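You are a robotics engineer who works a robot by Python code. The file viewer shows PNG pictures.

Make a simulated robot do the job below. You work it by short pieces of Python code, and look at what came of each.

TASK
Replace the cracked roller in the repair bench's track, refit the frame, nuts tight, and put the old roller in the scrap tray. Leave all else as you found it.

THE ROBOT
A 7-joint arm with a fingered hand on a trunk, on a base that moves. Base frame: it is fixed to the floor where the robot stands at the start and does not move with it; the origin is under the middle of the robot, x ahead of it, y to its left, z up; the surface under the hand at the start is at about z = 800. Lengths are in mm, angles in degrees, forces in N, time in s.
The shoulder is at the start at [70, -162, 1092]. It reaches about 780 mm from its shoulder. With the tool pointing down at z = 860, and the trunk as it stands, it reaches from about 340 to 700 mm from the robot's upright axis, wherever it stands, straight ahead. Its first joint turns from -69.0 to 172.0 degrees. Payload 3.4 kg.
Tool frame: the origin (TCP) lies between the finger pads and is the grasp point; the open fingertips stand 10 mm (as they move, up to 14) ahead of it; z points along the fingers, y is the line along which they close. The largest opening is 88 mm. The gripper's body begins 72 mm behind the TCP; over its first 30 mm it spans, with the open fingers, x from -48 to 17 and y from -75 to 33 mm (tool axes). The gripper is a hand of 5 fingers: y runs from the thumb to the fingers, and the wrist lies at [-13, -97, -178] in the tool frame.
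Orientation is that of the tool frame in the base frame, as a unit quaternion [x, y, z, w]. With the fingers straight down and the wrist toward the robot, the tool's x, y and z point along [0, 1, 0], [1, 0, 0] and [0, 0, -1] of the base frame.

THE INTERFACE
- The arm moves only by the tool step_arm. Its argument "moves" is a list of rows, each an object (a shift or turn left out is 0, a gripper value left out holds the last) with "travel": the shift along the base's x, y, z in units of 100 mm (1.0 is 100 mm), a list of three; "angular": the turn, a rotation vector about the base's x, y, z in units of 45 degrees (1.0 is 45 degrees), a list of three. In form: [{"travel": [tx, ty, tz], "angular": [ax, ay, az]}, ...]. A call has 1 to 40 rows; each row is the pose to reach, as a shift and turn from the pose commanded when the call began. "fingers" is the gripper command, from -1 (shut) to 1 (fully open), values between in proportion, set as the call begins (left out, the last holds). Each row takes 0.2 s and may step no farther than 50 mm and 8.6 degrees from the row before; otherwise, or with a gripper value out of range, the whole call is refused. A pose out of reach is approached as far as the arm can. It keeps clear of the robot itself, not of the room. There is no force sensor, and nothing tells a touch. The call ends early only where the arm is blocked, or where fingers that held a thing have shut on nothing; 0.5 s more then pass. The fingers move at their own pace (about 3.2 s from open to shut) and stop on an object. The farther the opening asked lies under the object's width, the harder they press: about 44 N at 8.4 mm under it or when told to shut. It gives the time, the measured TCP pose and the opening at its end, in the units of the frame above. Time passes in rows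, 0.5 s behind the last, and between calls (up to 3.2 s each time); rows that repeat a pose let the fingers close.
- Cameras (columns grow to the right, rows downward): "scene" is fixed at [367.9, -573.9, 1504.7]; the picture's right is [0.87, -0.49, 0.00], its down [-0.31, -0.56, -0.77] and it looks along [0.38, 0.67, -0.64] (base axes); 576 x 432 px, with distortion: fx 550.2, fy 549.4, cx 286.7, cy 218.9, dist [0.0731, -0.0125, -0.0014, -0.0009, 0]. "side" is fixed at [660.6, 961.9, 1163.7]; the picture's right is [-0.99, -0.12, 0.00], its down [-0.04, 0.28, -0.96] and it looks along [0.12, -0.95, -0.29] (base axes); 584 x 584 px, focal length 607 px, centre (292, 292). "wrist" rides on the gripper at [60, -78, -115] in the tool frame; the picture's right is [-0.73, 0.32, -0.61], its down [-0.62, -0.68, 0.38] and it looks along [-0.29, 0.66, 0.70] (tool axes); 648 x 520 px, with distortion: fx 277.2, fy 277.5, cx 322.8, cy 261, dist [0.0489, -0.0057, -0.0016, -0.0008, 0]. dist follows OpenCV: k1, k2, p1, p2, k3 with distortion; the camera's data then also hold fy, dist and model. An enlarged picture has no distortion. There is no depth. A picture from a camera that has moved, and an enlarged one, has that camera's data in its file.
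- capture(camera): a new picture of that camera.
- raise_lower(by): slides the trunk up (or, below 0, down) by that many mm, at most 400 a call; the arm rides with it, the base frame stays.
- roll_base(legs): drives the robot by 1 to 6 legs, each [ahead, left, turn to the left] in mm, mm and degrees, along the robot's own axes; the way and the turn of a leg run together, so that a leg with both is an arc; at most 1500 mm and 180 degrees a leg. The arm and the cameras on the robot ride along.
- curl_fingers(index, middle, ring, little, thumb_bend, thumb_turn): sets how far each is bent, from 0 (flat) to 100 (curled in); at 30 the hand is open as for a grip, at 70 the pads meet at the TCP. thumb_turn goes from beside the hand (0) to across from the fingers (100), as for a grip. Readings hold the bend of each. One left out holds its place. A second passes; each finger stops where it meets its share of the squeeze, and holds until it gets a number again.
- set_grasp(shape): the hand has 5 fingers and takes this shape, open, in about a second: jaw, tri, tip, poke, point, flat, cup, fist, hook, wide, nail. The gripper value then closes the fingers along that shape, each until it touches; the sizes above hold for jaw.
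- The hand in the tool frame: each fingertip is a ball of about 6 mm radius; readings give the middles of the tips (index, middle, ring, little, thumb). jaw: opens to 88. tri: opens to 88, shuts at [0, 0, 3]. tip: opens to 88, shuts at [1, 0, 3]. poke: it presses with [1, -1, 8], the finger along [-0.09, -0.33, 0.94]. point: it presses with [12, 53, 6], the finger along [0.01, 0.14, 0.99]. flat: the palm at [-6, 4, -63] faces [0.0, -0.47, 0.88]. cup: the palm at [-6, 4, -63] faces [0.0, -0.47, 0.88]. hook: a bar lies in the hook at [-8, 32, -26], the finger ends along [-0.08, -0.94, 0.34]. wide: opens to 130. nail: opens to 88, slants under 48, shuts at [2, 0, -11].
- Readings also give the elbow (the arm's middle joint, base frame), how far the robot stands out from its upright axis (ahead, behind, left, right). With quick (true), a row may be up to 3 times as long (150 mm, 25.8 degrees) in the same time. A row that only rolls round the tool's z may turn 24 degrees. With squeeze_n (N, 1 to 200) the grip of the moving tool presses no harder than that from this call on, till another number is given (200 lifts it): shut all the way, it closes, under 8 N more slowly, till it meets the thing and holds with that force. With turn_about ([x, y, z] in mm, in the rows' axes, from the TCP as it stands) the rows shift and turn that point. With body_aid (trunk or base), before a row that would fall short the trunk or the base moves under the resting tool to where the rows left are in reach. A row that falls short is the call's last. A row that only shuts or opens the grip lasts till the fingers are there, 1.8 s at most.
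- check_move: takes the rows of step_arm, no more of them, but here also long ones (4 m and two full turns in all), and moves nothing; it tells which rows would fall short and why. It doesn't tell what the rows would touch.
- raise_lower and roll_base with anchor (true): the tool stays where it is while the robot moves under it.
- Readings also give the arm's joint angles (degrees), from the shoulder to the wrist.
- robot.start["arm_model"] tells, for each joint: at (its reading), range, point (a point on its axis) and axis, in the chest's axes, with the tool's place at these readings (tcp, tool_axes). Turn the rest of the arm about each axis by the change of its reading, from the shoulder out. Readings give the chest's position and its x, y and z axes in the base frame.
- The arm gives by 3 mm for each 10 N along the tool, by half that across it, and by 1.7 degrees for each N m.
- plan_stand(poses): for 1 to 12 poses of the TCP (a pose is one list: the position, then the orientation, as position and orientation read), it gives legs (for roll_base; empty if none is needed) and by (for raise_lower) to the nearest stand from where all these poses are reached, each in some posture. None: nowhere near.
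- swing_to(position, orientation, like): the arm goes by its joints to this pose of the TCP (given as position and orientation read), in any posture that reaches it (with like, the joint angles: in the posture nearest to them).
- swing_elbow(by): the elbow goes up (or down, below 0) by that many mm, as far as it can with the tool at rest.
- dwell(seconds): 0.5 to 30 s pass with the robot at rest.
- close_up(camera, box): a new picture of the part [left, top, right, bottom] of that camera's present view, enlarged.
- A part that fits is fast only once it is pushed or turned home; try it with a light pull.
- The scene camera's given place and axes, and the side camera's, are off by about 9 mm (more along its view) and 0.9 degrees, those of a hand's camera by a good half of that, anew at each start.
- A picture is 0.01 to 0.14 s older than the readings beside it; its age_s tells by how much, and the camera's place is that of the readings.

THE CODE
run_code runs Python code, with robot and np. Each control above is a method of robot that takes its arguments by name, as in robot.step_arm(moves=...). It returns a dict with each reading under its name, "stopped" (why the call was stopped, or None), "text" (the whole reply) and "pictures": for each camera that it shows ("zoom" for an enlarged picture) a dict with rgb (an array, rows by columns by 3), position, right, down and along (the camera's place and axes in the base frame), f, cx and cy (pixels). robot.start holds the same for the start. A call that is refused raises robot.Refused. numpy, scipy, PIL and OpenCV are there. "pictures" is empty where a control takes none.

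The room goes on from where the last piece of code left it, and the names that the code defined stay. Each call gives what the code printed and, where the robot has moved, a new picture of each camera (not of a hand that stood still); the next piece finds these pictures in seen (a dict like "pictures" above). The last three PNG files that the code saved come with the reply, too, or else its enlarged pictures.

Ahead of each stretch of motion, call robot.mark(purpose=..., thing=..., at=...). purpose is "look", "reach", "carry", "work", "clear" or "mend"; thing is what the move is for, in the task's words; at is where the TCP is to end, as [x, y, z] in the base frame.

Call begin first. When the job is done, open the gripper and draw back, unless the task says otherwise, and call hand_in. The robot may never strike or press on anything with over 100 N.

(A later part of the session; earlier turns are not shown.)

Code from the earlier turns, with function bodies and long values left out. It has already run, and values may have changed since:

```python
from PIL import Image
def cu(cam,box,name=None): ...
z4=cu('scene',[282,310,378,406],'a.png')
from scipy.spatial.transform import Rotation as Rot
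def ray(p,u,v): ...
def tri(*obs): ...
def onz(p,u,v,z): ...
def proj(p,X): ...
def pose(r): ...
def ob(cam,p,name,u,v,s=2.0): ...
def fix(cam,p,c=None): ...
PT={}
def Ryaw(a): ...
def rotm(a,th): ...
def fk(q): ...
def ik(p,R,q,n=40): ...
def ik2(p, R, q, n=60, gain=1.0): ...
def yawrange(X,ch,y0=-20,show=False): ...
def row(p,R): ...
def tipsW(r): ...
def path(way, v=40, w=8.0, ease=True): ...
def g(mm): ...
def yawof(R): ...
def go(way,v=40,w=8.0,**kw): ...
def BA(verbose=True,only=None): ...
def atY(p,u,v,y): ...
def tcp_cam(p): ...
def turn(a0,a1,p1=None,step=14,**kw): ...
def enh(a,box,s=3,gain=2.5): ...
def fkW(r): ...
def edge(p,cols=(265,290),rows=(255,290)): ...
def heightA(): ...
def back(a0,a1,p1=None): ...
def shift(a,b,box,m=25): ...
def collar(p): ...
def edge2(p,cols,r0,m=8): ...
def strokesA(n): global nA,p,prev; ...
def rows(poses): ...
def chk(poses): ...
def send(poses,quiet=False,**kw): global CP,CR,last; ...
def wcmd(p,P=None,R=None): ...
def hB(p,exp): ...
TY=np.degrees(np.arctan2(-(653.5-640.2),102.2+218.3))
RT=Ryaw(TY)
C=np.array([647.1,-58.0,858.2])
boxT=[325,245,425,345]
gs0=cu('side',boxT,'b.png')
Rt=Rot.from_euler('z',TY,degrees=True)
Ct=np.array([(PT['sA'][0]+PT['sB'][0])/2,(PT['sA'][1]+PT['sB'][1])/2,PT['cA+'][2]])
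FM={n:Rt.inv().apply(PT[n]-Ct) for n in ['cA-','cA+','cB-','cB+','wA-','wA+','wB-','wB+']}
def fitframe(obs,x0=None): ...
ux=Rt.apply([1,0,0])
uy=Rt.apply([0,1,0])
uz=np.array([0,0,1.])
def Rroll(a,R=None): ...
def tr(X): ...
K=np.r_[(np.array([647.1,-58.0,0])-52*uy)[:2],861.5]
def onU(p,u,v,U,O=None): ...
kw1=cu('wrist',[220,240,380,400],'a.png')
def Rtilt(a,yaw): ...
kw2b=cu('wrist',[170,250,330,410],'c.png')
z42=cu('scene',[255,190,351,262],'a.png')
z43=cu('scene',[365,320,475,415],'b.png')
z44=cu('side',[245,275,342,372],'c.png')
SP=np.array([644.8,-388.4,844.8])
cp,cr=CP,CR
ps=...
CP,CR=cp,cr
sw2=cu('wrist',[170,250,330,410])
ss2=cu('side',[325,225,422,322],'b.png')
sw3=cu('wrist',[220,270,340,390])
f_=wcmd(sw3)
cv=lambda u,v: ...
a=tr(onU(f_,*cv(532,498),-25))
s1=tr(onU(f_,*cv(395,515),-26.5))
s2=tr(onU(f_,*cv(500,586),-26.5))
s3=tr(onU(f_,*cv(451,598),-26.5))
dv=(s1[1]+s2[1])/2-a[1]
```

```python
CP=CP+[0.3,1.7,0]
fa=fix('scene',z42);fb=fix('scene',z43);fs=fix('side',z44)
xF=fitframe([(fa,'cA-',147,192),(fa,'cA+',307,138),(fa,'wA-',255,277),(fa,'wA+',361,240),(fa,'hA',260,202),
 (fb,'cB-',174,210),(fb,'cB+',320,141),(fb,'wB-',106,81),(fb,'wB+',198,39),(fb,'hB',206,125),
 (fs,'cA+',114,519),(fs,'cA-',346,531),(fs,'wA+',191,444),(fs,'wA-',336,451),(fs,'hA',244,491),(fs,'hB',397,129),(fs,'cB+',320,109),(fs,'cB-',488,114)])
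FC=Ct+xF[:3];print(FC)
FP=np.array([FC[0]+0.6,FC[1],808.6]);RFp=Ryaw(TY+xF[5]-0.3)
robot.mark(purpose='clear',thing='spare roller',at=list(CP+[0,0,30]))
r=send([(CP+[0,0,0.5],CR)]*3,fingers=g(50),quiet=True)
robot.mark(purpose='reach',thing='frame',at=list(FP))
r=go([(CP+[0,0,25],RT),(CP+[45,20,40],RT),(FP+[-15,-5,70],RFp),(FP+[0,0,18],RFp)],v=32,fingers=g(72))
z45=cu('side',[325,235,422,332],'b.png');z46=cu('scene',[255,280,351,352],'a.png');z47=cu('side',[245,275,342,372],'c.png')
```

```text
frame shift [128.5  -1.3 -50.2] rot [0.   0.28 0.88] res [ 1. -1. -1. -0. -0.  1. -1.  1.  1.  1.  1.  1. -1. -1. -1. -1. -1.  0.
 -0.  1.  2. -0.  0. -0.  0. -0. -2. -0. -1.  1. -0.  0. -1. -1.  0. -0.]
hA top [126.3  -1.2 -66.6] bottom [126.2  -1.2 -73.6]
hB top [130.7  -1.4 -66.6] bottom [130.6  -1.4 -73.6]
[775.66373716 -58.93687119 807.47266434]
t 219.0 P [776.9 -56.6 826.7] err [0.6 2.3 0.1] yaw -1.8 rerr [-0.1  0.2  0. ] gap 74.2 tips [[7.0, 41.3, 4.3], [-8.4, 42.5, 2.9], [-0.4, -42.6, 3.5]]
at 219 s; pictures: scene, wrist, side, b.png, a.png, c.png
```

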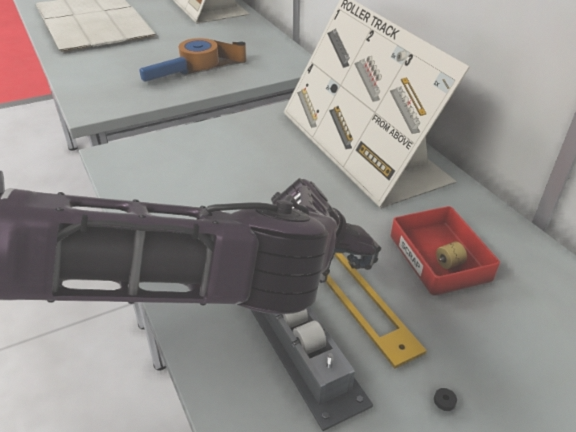

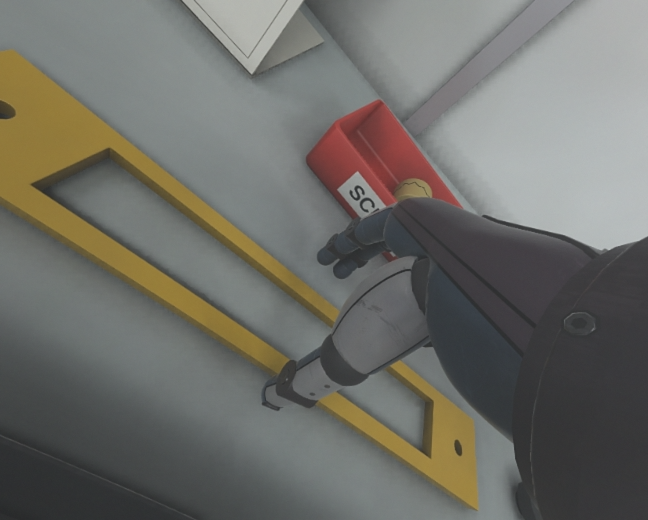

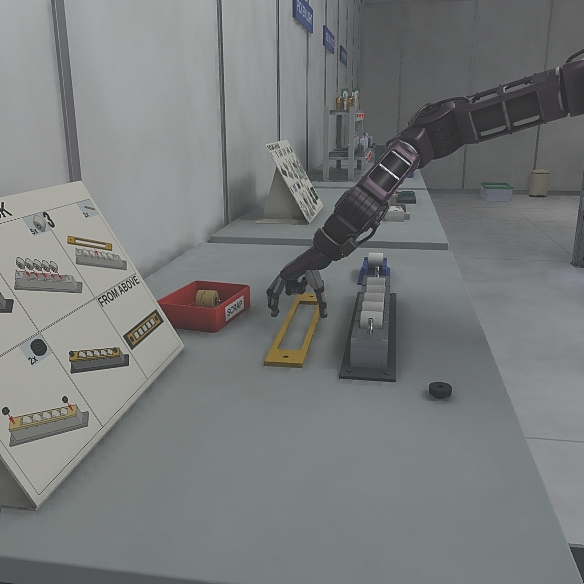

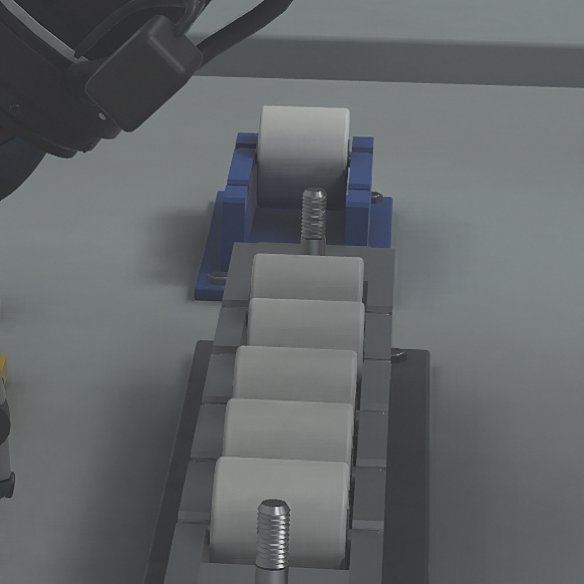

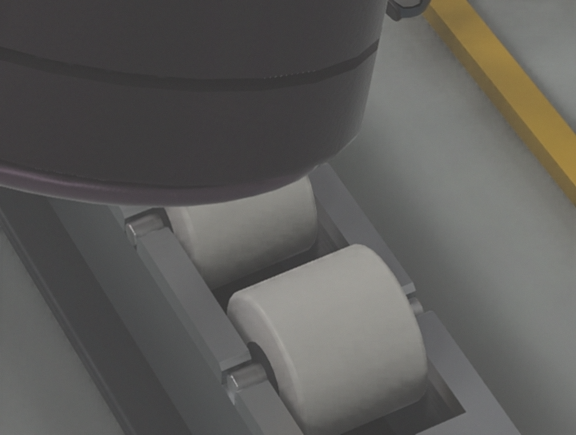

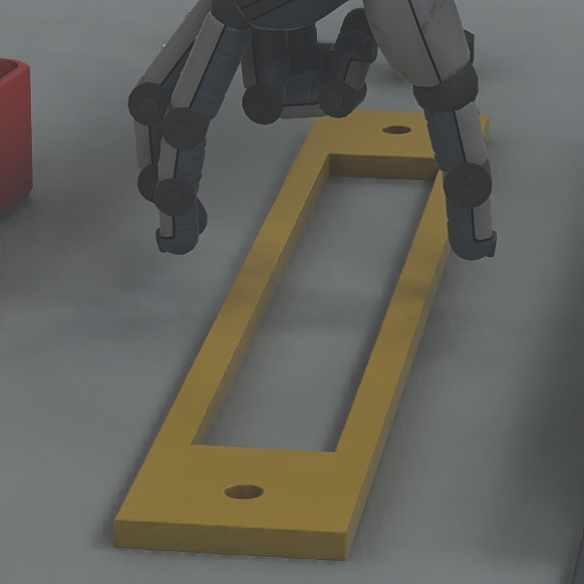

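```python
wa=cu('wrist',[0,40,190,210]);wb=cu('wrist',[390,380,510,520])
Image.fromarray(np.hstack([wa['rgb'],wb['rgb']])).save('a.png')
f_=wcmd(wa);g_=wcmd(wb);R_=Rt*Rot.from_rotvec(np.radians(xF[3:]))
for n in ('cA+','wA+','wA-'): print(n,proj(f_,FC+R_.apply(FM[n])).round())
for n in ('wB-','hB','cB-','cB+'): print(n,(proj(g_,FC+R_.apply(FM[n]))+[648,0]).round())
```

```text
cA+ [78. 46.]
wA+ [344. 322.]
wA- [115. 438.]
wB- [892. 283.]
hB [994. 243.]
cB- [1064.  466.]
cB+ [1053.  140.]
at 219 s; pictures: a.png
```

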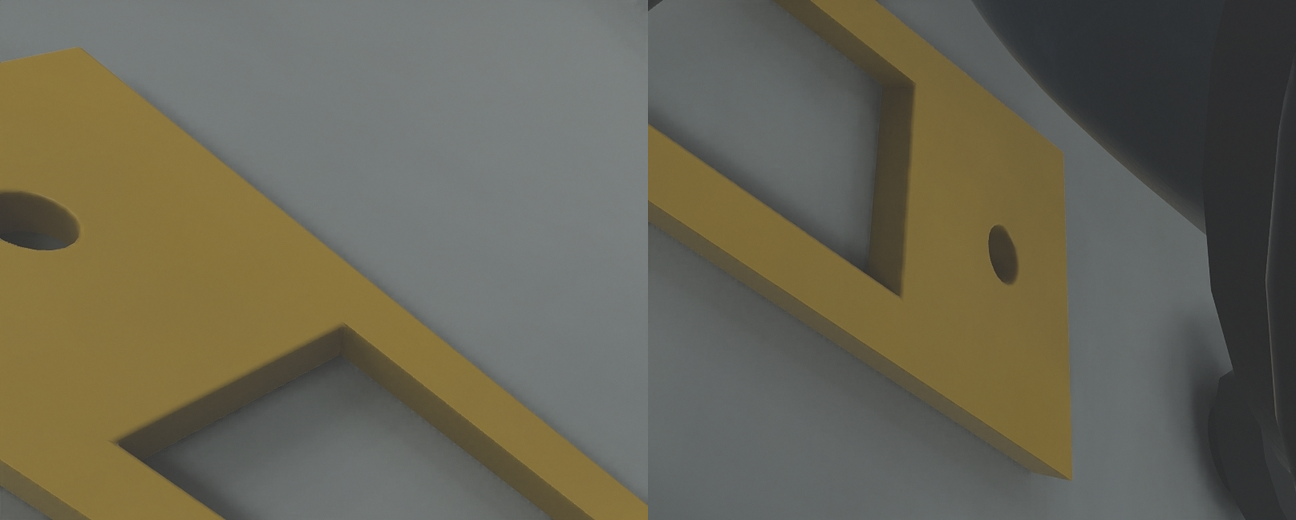

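```python
x=fitframe([(f_,'cA+',80,47),(f_,'wA+',344,323),(f_,'wA-',114,442),(g_,'wB-',903-648,297),(g_,'wB+',915-648,83),(g_,'hB',1003-648,255),(g_,'cB-',1072-648,480),(g_,'cB+',1063-648,152)],xF)
print('wrist-seen minus fixed',(x-xF).round(2))
CP=CP+[0,1.0,0]
r=send([(FP+[0,0,dz],RFp) for dz in (13,7,3,0)],fingers=g(66))
s0=cu('side',[250,275,347,372])
r=send([(CP,CR)],fingers=-1,squeeze_n=18)
s1=cu('side',[250,275,347,372]);w1=cu('wrist',[240,230,380,410],'b.png')
Image.fromarray(np.vstack([enh(z['rgb'],(100,190,470,340),2.5,1.7) for z in (s0,s1)])).save('a.png')
```

```text
frame shift [127.3  -2.  -49.1] rot [-0.13 -0.11  0.68] res [-1. -1.  2.  2.  0. -0. -3. -1.  0.  0.  0.  0.  2.  1. -0. -2.]
hA top [125.6  -1.9 -65.9] bottom [125.6  -1.9 -72.9]
hB top [128.8  -2.1 -65.1] bottom [128.9  -2.1 -72.1]
wrist-seen minus fixed [-1.28 -0.73  1.08 -0.13 -0.39 -0.2 ]
t 220.4 P [776.6 -59.8 809.4] err [ 0.3 -0.9  0.8] yaw -1.8 rerr [-0.2  0.   0. ] gap 64.5 tips [[6.8, 38.3, 3.3], [-7.4, 38.3, 3.7], [-0.7, -39.3, 1.8]]
t 221.9 P [776.8 -60.1 809.3] err [ 0.5 -1.2  0.7] yaw -1.8 rerr [-0.1 -0.1  0. ] gap 51.3 tips [[7.2, 31.6, 3.4], [-6.6, 31.5, 1.9], [0.3, -33.3, 3.3]]
at 222 s; pictures: scene, wrist, side, b.png, a.png
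```

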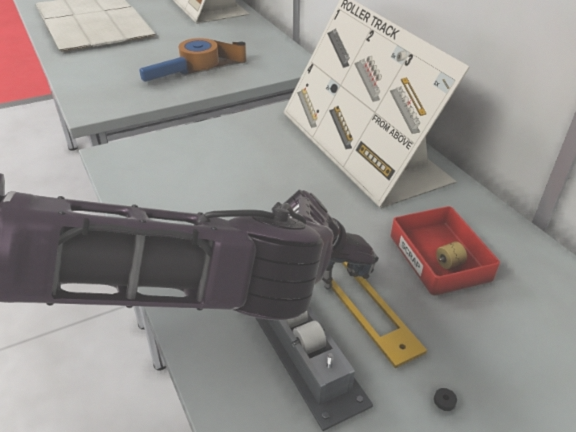

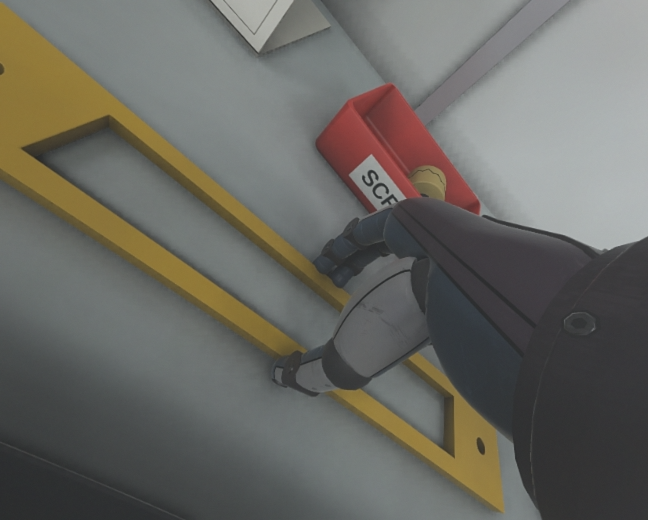

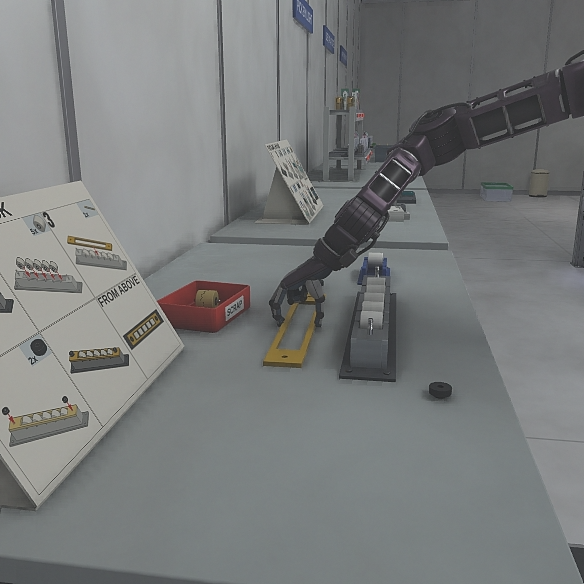

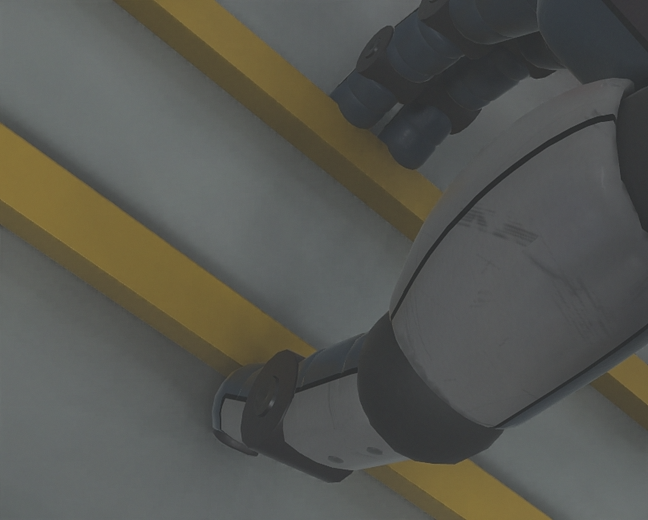

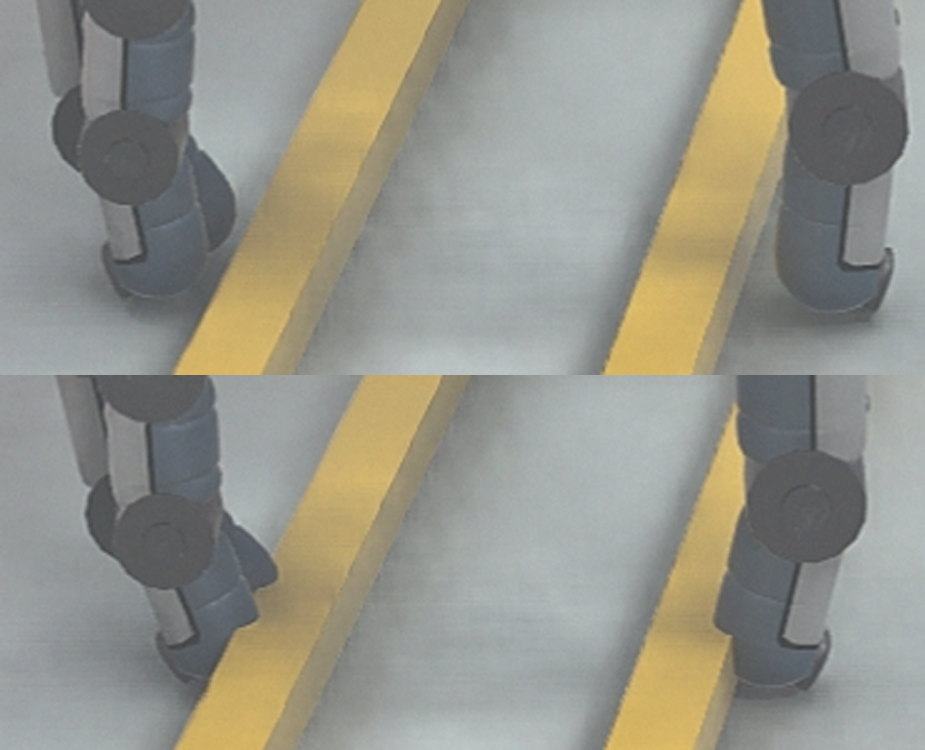

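```python
robot.mark(purpose='carry',thing='frame',at=list(C))
r=send([(FP+[0,0,dz],RFp) for dz in (2,6,12,19,25)])
gs=cu('side',[245,265,342,362],'b.png');zc=cu('scene',[365,310,461,382],'c.png');w1=cu('wrist',[240,230,380,410],'a.png')
```

```text
t 223.4 P [778.9 -58.1 832.7] err [ 2.6  0.8 -0.9] yaw -1.8 rerr [-0.1  0.2  0. ] gap 50.7 tips [[7.8, 32.1, 3.7], [-6.6, 31.5, 1.9], [0.3, -33.3, 3.3]]
at 223 s; pictures: scene, wrist, side, b.png, c.png, a.png
```

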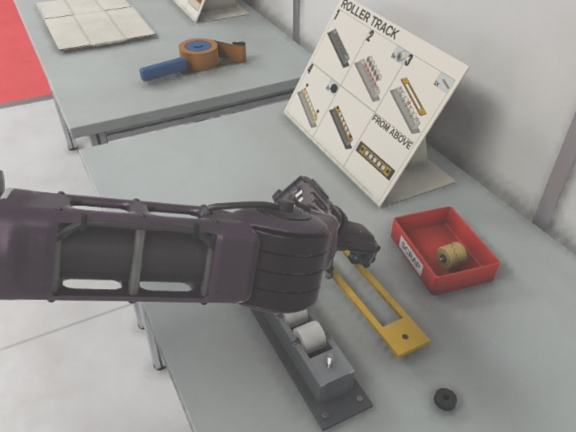

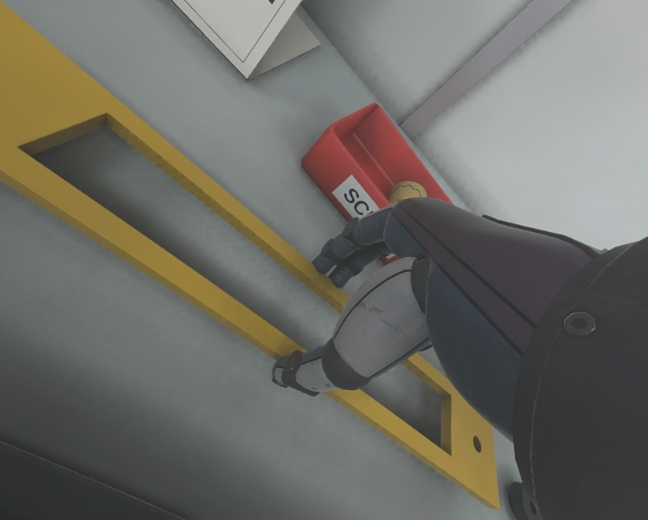

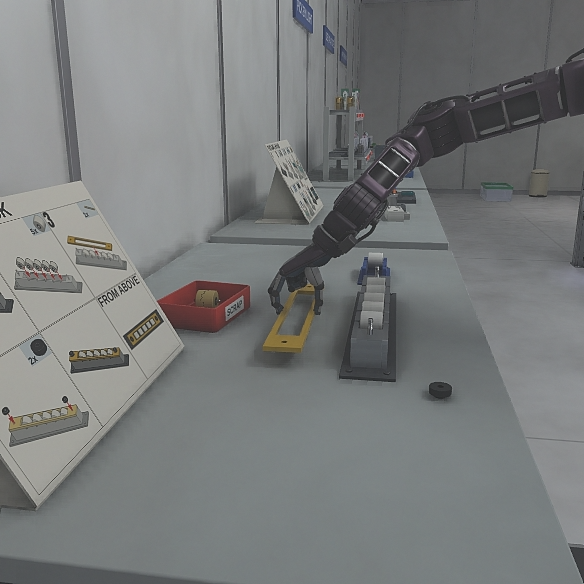

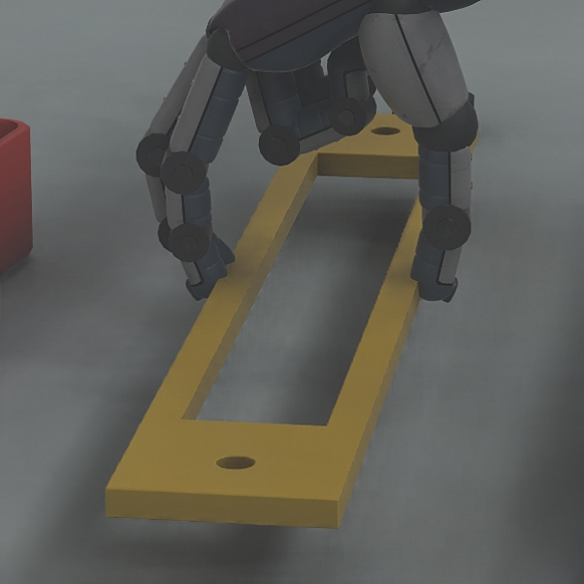

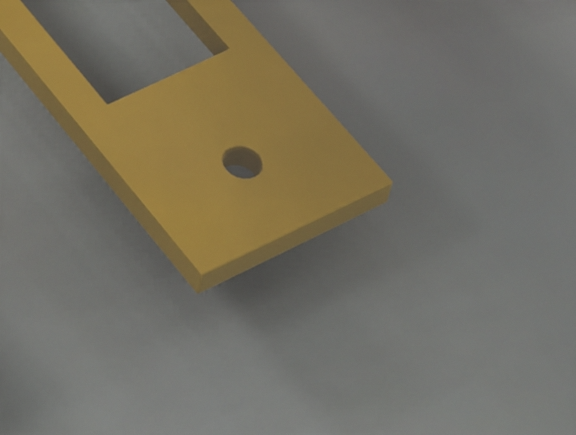

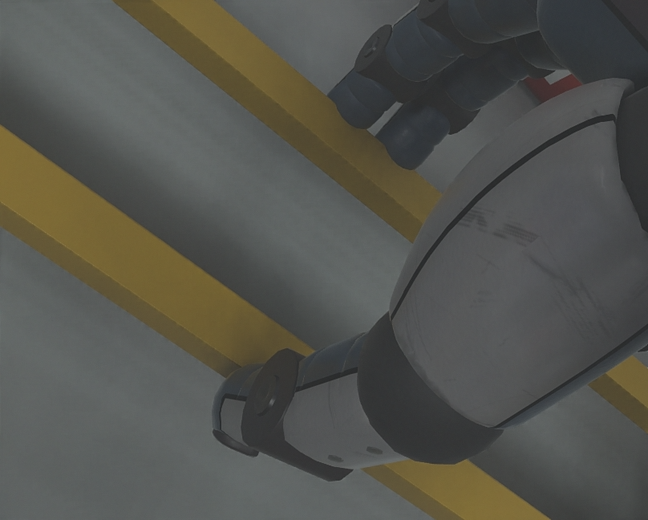

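```python
fs=fix('side',gs);fc=fix('scene',zc)
x=fitframe([(fs,'cA+',106,488),(fs,'cA-',338,499),(fs,'wA+',183,419),(fs,'wA-',328,426),(fs,'hA',235,462),(fs,'hB',385,130),(fs,'wB+',318,153),
 (fc,'cB-',202,276),(fc,'cB+',392,183),(fc,'wB-',108,104),(fc,'wB+',230,48),(fc,'hB',242,162)],xF)
def aim(x,dz,off=(0,0)):
    # tool pose that puts the frame level at dz above its seat
    Rf=Rt*Rot.from_rotvec(np.radians(x[3:]));D=Rt*Rf.inv()
    return Ct+[off[0],off[1],dz]+D.apply(CP-(Ct+x[:3])),D*CR
Pt,Rr=aim(x,34);print(Pt,np.degrees((Rr*RT.inv()).as_rotvec()))
ps=path([(FP+[-5,0,70],Rr),(FP+[-35,0,98],Rr),(Pt+[25,0,14],Rr),(Pt+[4,0,9],Rr)],v=24)+[(Pt+[0.5,0,4],Rr),(Pt+[0.5,0,0],Rr)]
r=send(ps)
gs=cu('side',boxT,'b.png');zc=cu('scene',[282,305,378,401],'c.png');w1=cu('wrist',[390,380,510,520],'a.png')
```

```text
frame shift [131.3  -0.2 -27.6] rot [0.61 0.22 1.24] res [ 1. -0.  1. -0. -1. -0. -2. -1. -0.  1.  0.  0. -1. -1.  0. -0.  1. -1.
 -1. -1. -1.  1. -0.  2.]
hA top [128.   -0.1 -42.3] bottom [128.    0.  -49.3]
hB top [134.4  -0.3 -45.6] bottom [134.4  -0.2 -52.6]
[644.94251386 -58.64582538 895.20315969] [-0.61571719 -0.19637608 -0.66234908]
t 226.0 P [645.2 -59.6 897.2] err [-0.2 -1.   2. ] yaw -2.8 rerr [-0.   0.4  0.3] gap 47.9 tips [[7.8, 32.1, 3.7], [-6.6, 31.5, 1.9], [0.6, -33.1, 1.5]]
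at 226 s; pictures: scene, wrist, side, b.png, c.png, a.png
```

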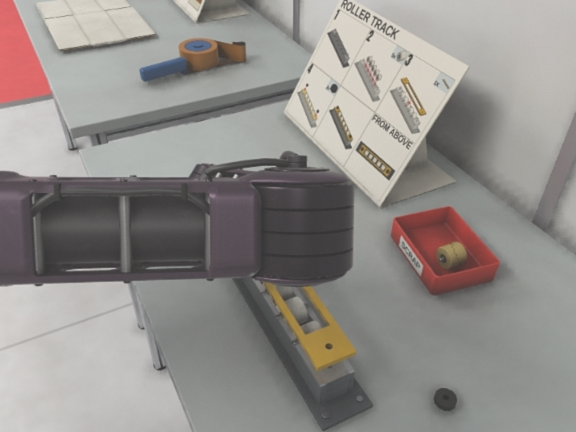

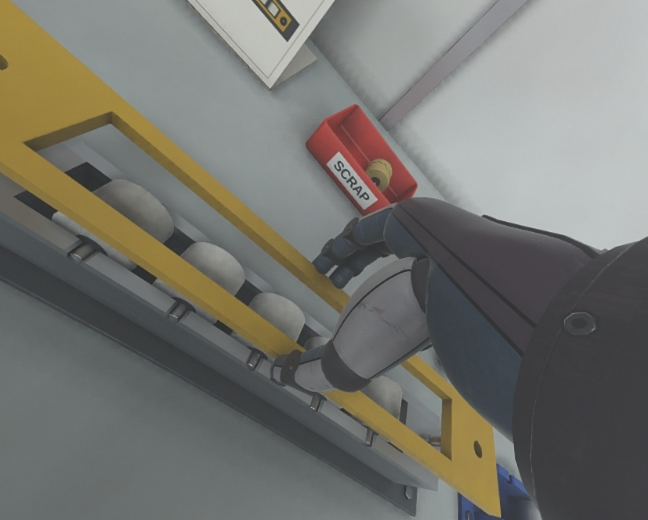

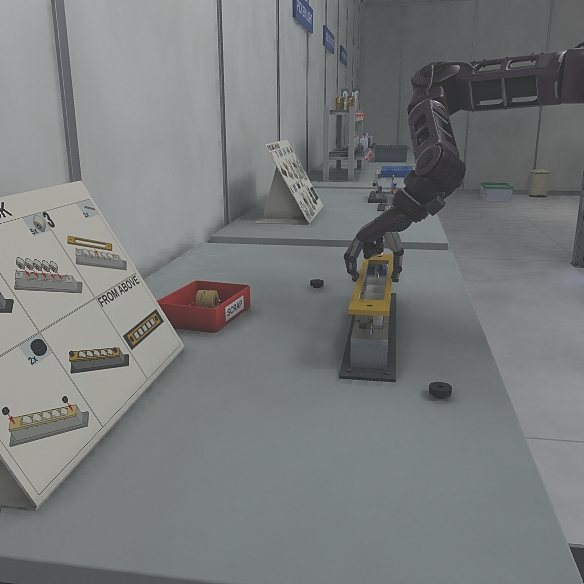

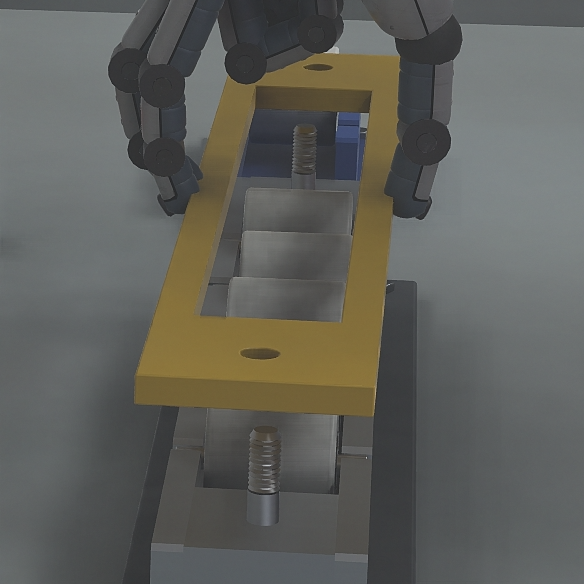

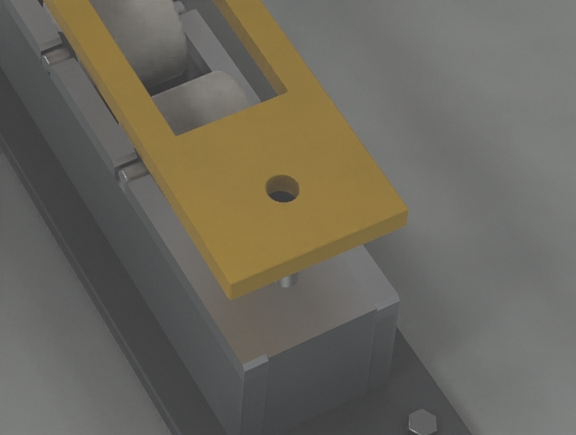

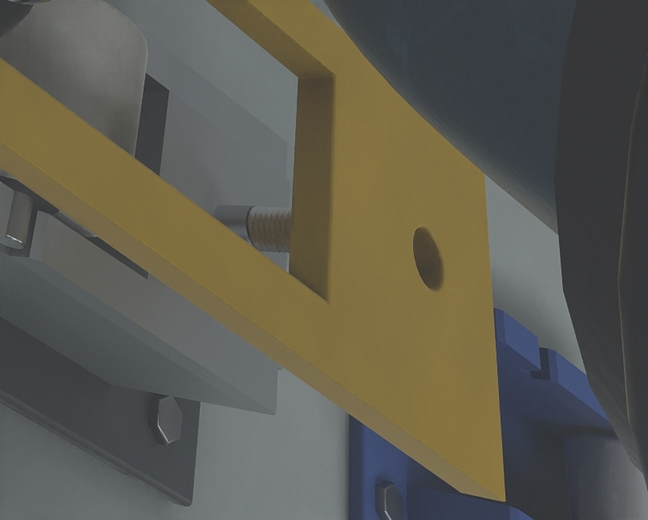

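```python
fs=fix('side',gs);fc=fix('scene',zc)
x=fitframe([(fs,'cA+',135,374),(fs,'cA-',375,388),(fs,'wA+',199,316),(fs,'wA-',343,323),(fs,'hA',260,353),(fs,'hB',318,67),(fs,'wB+',257,86),(fs,'wB-',371,91),
 (fc,'cB-',231,286),(fc,'cB+',408,210),(fc,'wB-',175,136),(fc,'wB+',288,92),(fc,'hB',282,188)],xF)
print('stud check',proj(fs,PT['sA']).round(1),'seen 265,429',proj(fs,PT['sB']).round(1),'seen 305,126', proj(fix('scene',z4),PT['sB']).round(1),'seen 289,206')
```

```text
frame shift [-0.8  0.4 36.4] rot [-0.05 -0.14 -0.92] res [ 3.  0.  1. -1. -4. -1. -1. -0.  0.  1.  1.  1. -1. -1.  1. -0. -0. -0.
  0. -1.  0. -0. -0.  0. -0.  2.]
hA top [ 2.   0.3 19.9] bottom [ 2.   0.3 12.9]
hB top [-3.7  0.5 20.2] bottom [-3.7  0.5 13.2]
stud check [265.4 429.9] seen 265,429 [305.3 125.5] seen 305,126 [289.7 205.3] seen 289,206
at 226 s; pictures: none, as the robot has not moved
```

```python
Pt,Rr=aim(x,27)
r=send([((CP+Pt)/2,Rr),(Pt,Rr)])
gs=cu('side',boxT,'b.png');zc=cu('scene',[282,305,378,401],'c.png');w1=cu('wrist',[0,20,120,140],'a.png')
```

```text
t 226.9 P [648.6 -59.1 886.5] err [ 2.3 -0.   0.7] yaw -1.9 rerr [-0.1  0.2  0.2] gap 47.6 tips [[7.8, 32.1, 3.7], [-6.6, 31.5, 1.9], [1.0, -32.8, 2.8]]
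at 227 s; pictures: scene, wrist, side, b.png, c.png, a.png
```

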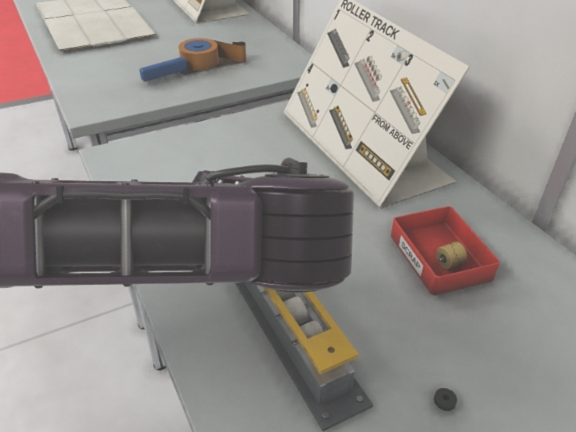

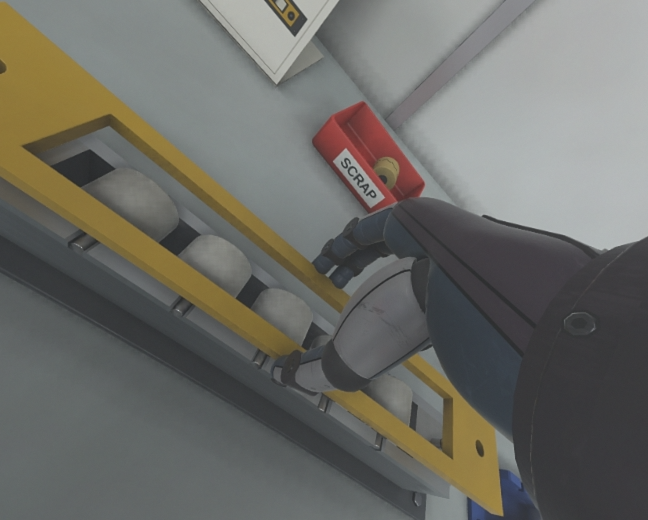

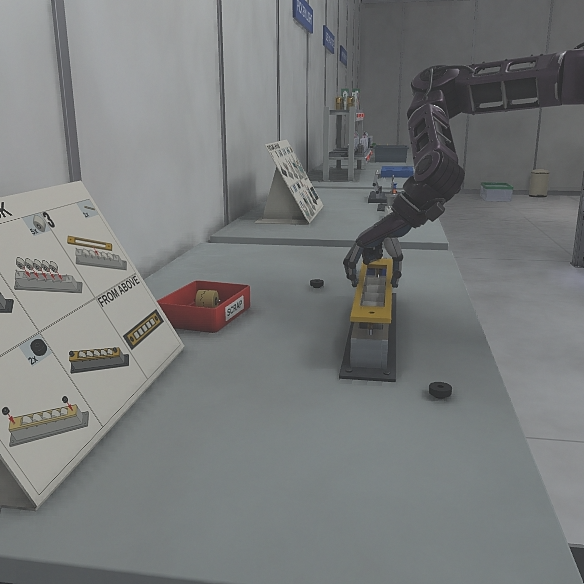

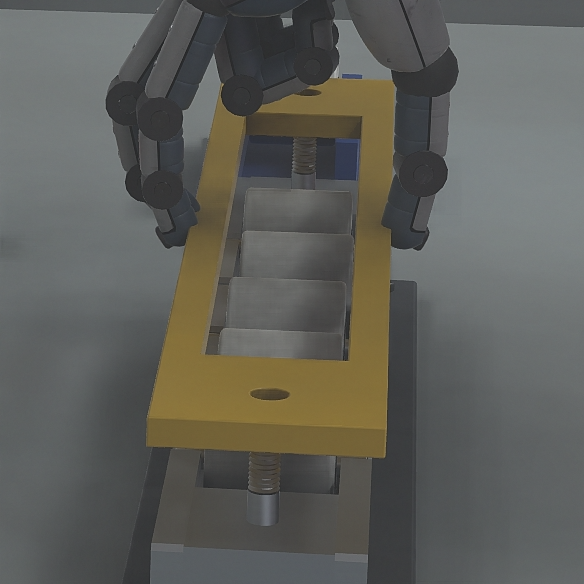

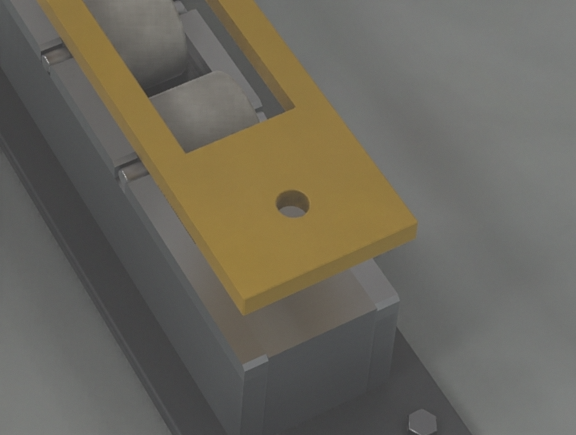

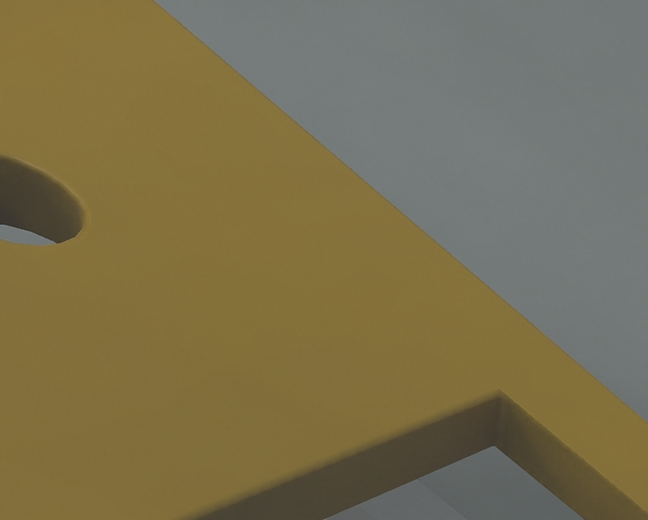

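```python
fs=fix('side',gs);fc=fix('scene',zc)
x=fitframe([(fs,'cA+',147,417),(fs,'cA-',387,430),(fs,'wA+',205,354),(fs,'wA-',349,361),(fs,'hA',270,394),(fs,'hB',307,92),(fs,'wB+',246,113),(fs,'wB-',362,116),(fs,'cB-',394,81),
 (fc,'cB-',245,302),(fc,'cB+',417,223),(fc,'wB-',187,154),(fc,'wB+',296,108),(fc,'hB',292,203)],xF)
```

```text
frame shift [-0.3 -0.3 26.6] rot [-0.38 -0.18  0.22] res [ 2. -0.  1. -1. -3. -0. -0.  0. -0.  1. -0.  1. -1. -1. -0.  1. -0. -1.
 -1. -0.  1. -1. -2. -0. -1.  0.  0.  3.]
hA top [-0.7 -0.2  9.1] bottom [-0.7 -0.3  2.1]
hB top [-0.1 -0.3 11.3] bottom [-0.  -0.3  4.3]
at 227 s; pictures: none, as the robot has not moved
```

```python
xx=x.copy();xx[3:]*=0.7
Pt,Rr=aim(xx,0)
r=send([(Pt+[0,0,dz],Rr) for dz in (25.5,24,22,20,17.5,15,12.5)])
gs=cu('side',boxT,'b.png');zc=cu('scene',[282,305,378,401],'c.png')
```

```text
t 228.7 P [647.5 -60.8 869.4] err [ 0.9 -2.  -2.4] yaw -1.9 rerr [-0.3  0.1  0.3] gap 47.6 tips [[7.8, 32.1, 3.7], [-6.6, 31.5, 1.9], [1.0, -32.8, 2.8]]
at 229 s; pictures: scene, wrist, side, b.png, c.png
```

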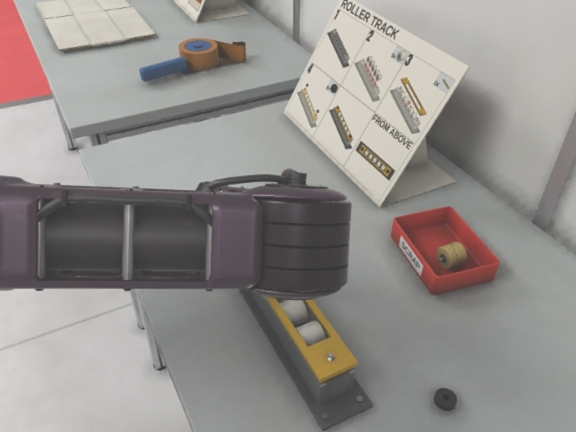

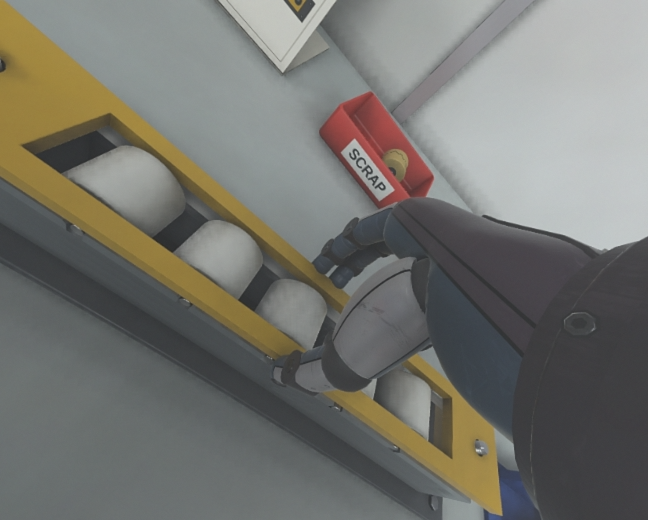

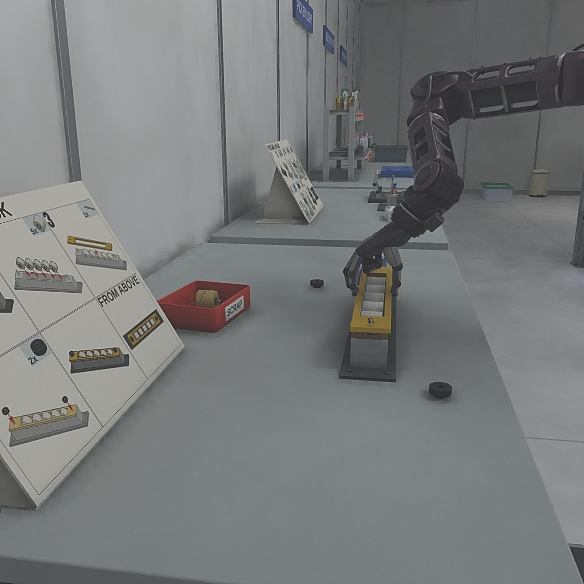

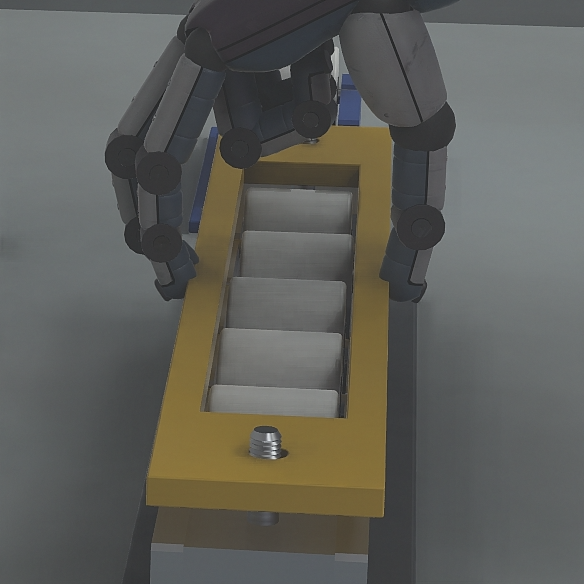

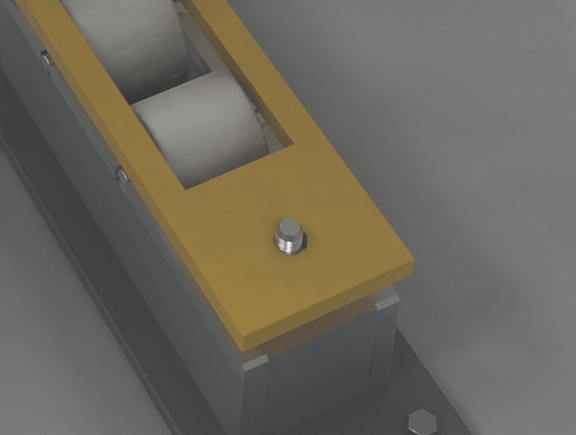

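```python
Rr2=Rot.from_euler('z',-0.25,degrees=True)*Rr
r=send([(Pt+[0,0.2,dz],Rr2) for dz in (10,7,4,1.5,-0.3)])
gs=cu('side',boxT)
print('vs seated before',shift(gs0,gs,(135,440,390,550),20))
robot.mark(purpose='clear',thing='frame',at=list(Pt+[0,0,40]))
r=send([(CP,CR)],fingers=g(68))
gs=cu('side',boxT,'b.png');zc=cu('scene',[282,310,378,406],'c.png')
print('vs seated before',shift(gs0,gs,(135,440,390,550),20),shift(z4,zc,(215,290,300,360),20))
print('nutB',tri((fix('scene',z43),405,352),(fix('side',z44),433,35)))
```

```text
t 230.0 P [647.9 -58.4 862.5] err [1.3 0.2 3.5] yaw -1.9 rerr [-0.3 -0.3  0.6] gap 47.8 tips [[7.1, 30.2, 3.7], [-8.0, 31.3, 2.7], [-0.2, -33.4, 3.0]]
vs seated before (np.float64(1.204542949795723), np.float64(-19.014681205153465), np.float32(0.6298207))
t 231.3 P [646.4 -59.7 857.8] err [-0.2 -1.1 -1.2] yaw -1.9 rerr [0.1 0.4 0.6] gap 66.9 tips [[6.6, 40.0, 3.5], [-6.6, 39.6, 3.3], [0.2, -41.1, 1.5]]
vs seated before (np.float64(1.1766079515218735), np.float64(-19.036352712661028), np.float32(0.6295823)) (np.float64(-1.0742433220148087), np.float64(0.8056884109973907), np.float32(0.9833643))
nutB (array([ 767.9, -317.1,  814.1]), [0.1, 0.1])
at 231 s; pictures: scene, wrist, side, b.png, c.png
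```

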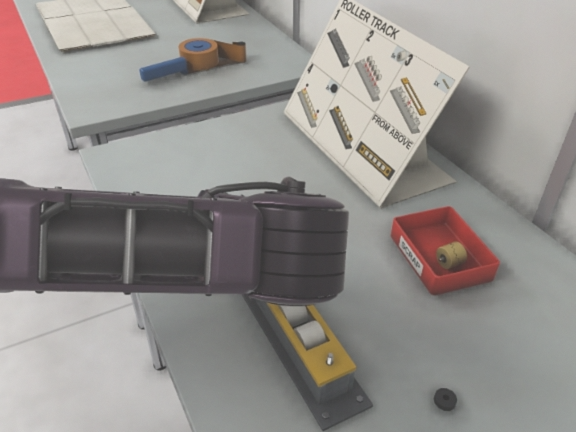

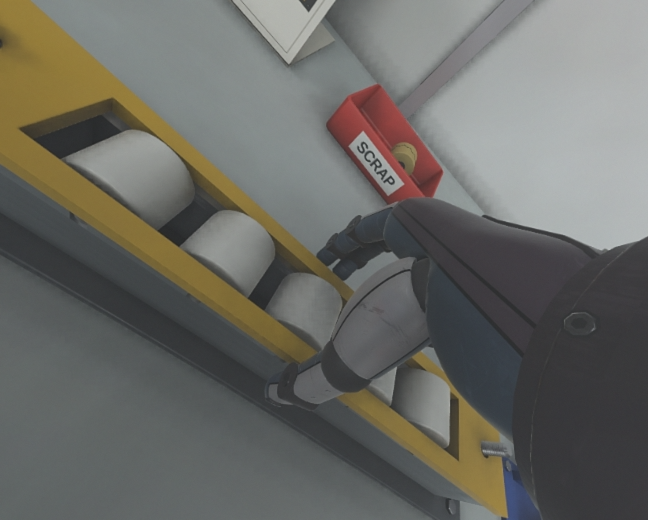

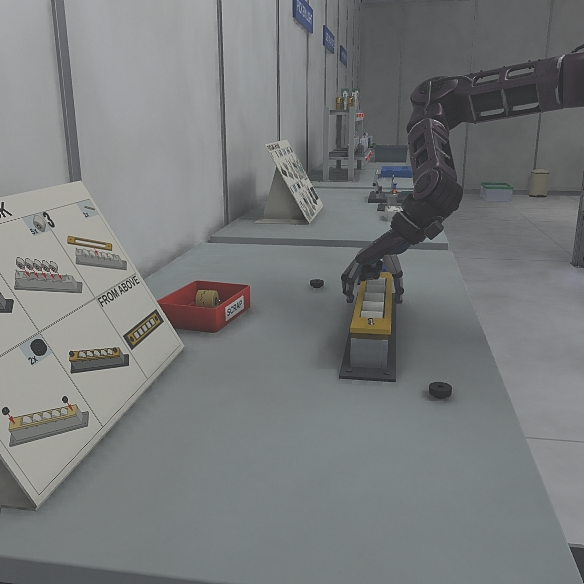

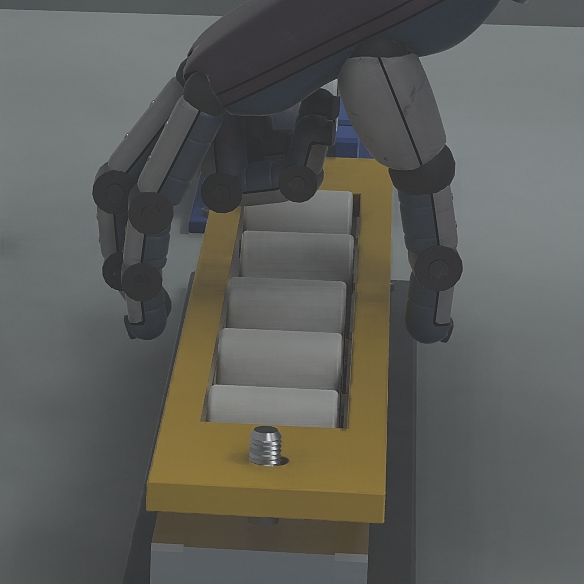

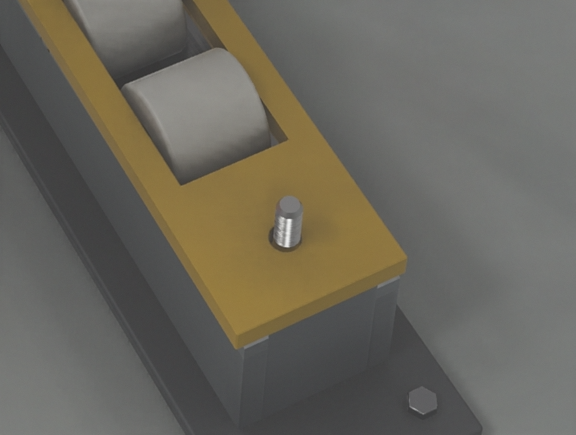

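```python
zb=cu('side',[335,295,405,365]);za=cu('wrist',[0,0,108,87]);zw=cu('wrist',[10,80,230,260],'c.png')
Image.fromarray(enh(zb['rgb'],(150,150,430,400),3,1.8)).save('b.png');Image.fromarray(enh(za['rgb'],(0,0,400,400),1.5,1.8)).save('a.png')
fs=fix('side',gs);fc=fix('scene',zc)
x=fitframe([(fs,'cA+',147,482),(fs,'cA-',385,494),(fs,'wA+',201,421),(fs,'wA-',348,429),(fs,'hA',269,460),(fs,'wB-',361,194),
 (fc,'cB-',237,334),(fc,'cB+',406,257),(fc,'wB-',180,185),(fc,'wB+',288,140),(fc,'hB',286,237)],xF)
x00=fitframe([(fs,'cA+',144,515),(fs,'cA-',380,528),(fs,'wA+',199,448),(fs,'wA-',344,456),(fs,'hA',266,491),(fs,'wB-',360,197),
 (fc,'cB-',239,333),(fc,'cB+',408,256),(fc,'wB-',182,186),(fc,'wB+',290,141)],xF)
```

```text
frame shift [-0.9 -0.1  4.4] rot [1.33 0.12 0.1 ] res [ 1. -0.  0. -0. -0.  0. -1. -1. -1.  1. -0. -0. -0.  1.  1. -1.  0. -1.
  0. -1. -2.  1.]
hA top [-1.  -0.1 -8.2] bottom [ -1.    0.1 -15.2]
hB top [ -0.9  -0.  -15.6] bottom [ -0.9   0.1 -22.6]
frame shift [-0.4 -0.2  0.2] rot [-0.12 -0.    0.07] res [ 1. -0.  1. -0. -1.  0. -0. -0. -1.  1. -1. -1. -1.  1.  1. -1. -1. -0.
 -1.  0.]
hA top [ -0.4  -0.2 -16.5] bottom [ -0.4  -0.2 -23.5]
hB top [ -0.5  -0.2 -15.8] bottom [ -0.5  -0.2 -22.8]
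at 231 s; pictures: c.png, b.png, a.png
```

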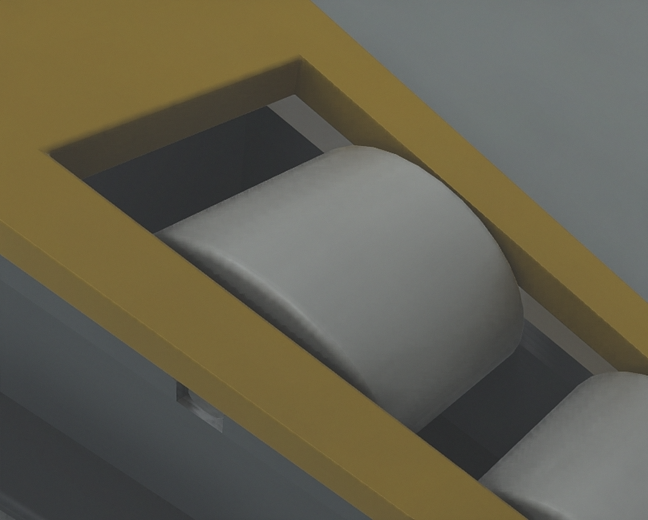

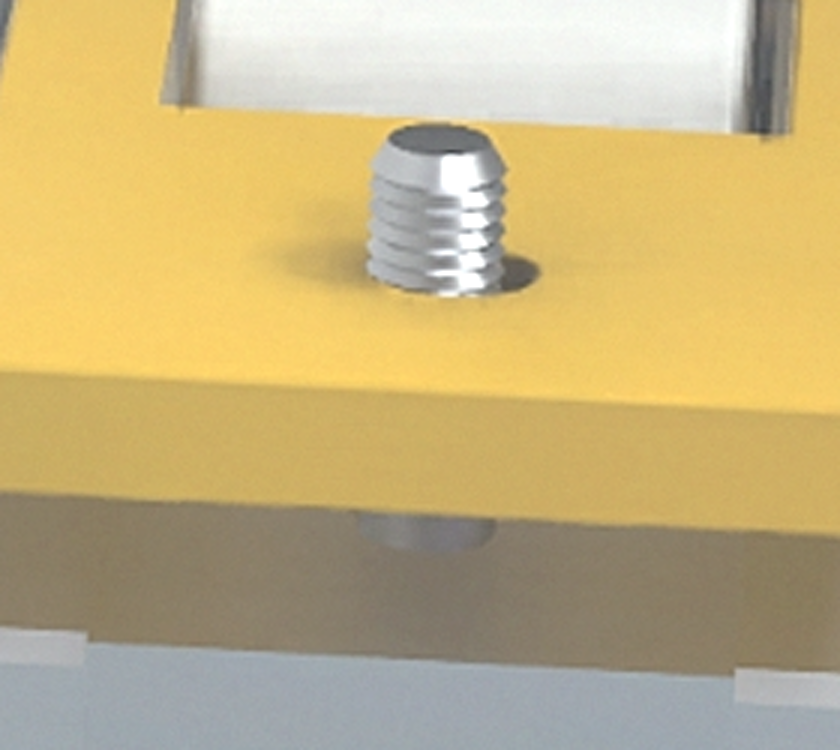

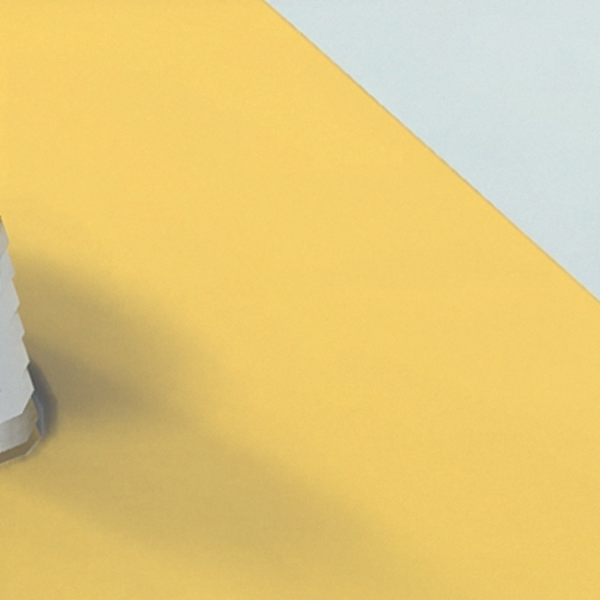

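```python
robot.mark(purpose='mend',thing='frame',at=list(CP+ux*8.5))
P_=CP.copy()
r=send([(P_+ux*d+uz*1.5,CR) for d in (3,5,6,7,7.8,8.5)])
gs=cu('side',boxT,'b.png');zc=cu('scene',[282,310,378,406],'c.png')
print('vs seated before',shift(gs0,gs,(135,440,390,550),30),shift(z4,zc,(215,290,300,360),20))
```

```text
t 233.1 P [654.6 -59.4 860.8] err [-0.5 -0.5  0.3] yaw -1.9 rerr [0.1 0.4 0.6] gap 67.3 tips [[6.6, 40.0, 3.5], [-6.6, 39.6, 3.3], [-0.3, -41.6, 1.6]]
vs seated before (np.float64(-0.43069177865982056), np.float64(-0.0010319962166249752), np.float32(0.8135886)) (np.float64(2.2078827023506165), np.float64(-1.4560654163360596), np.float32(0.97753763))
at 233 s; pictures: scene, wrist, side, b.png, c.png
```

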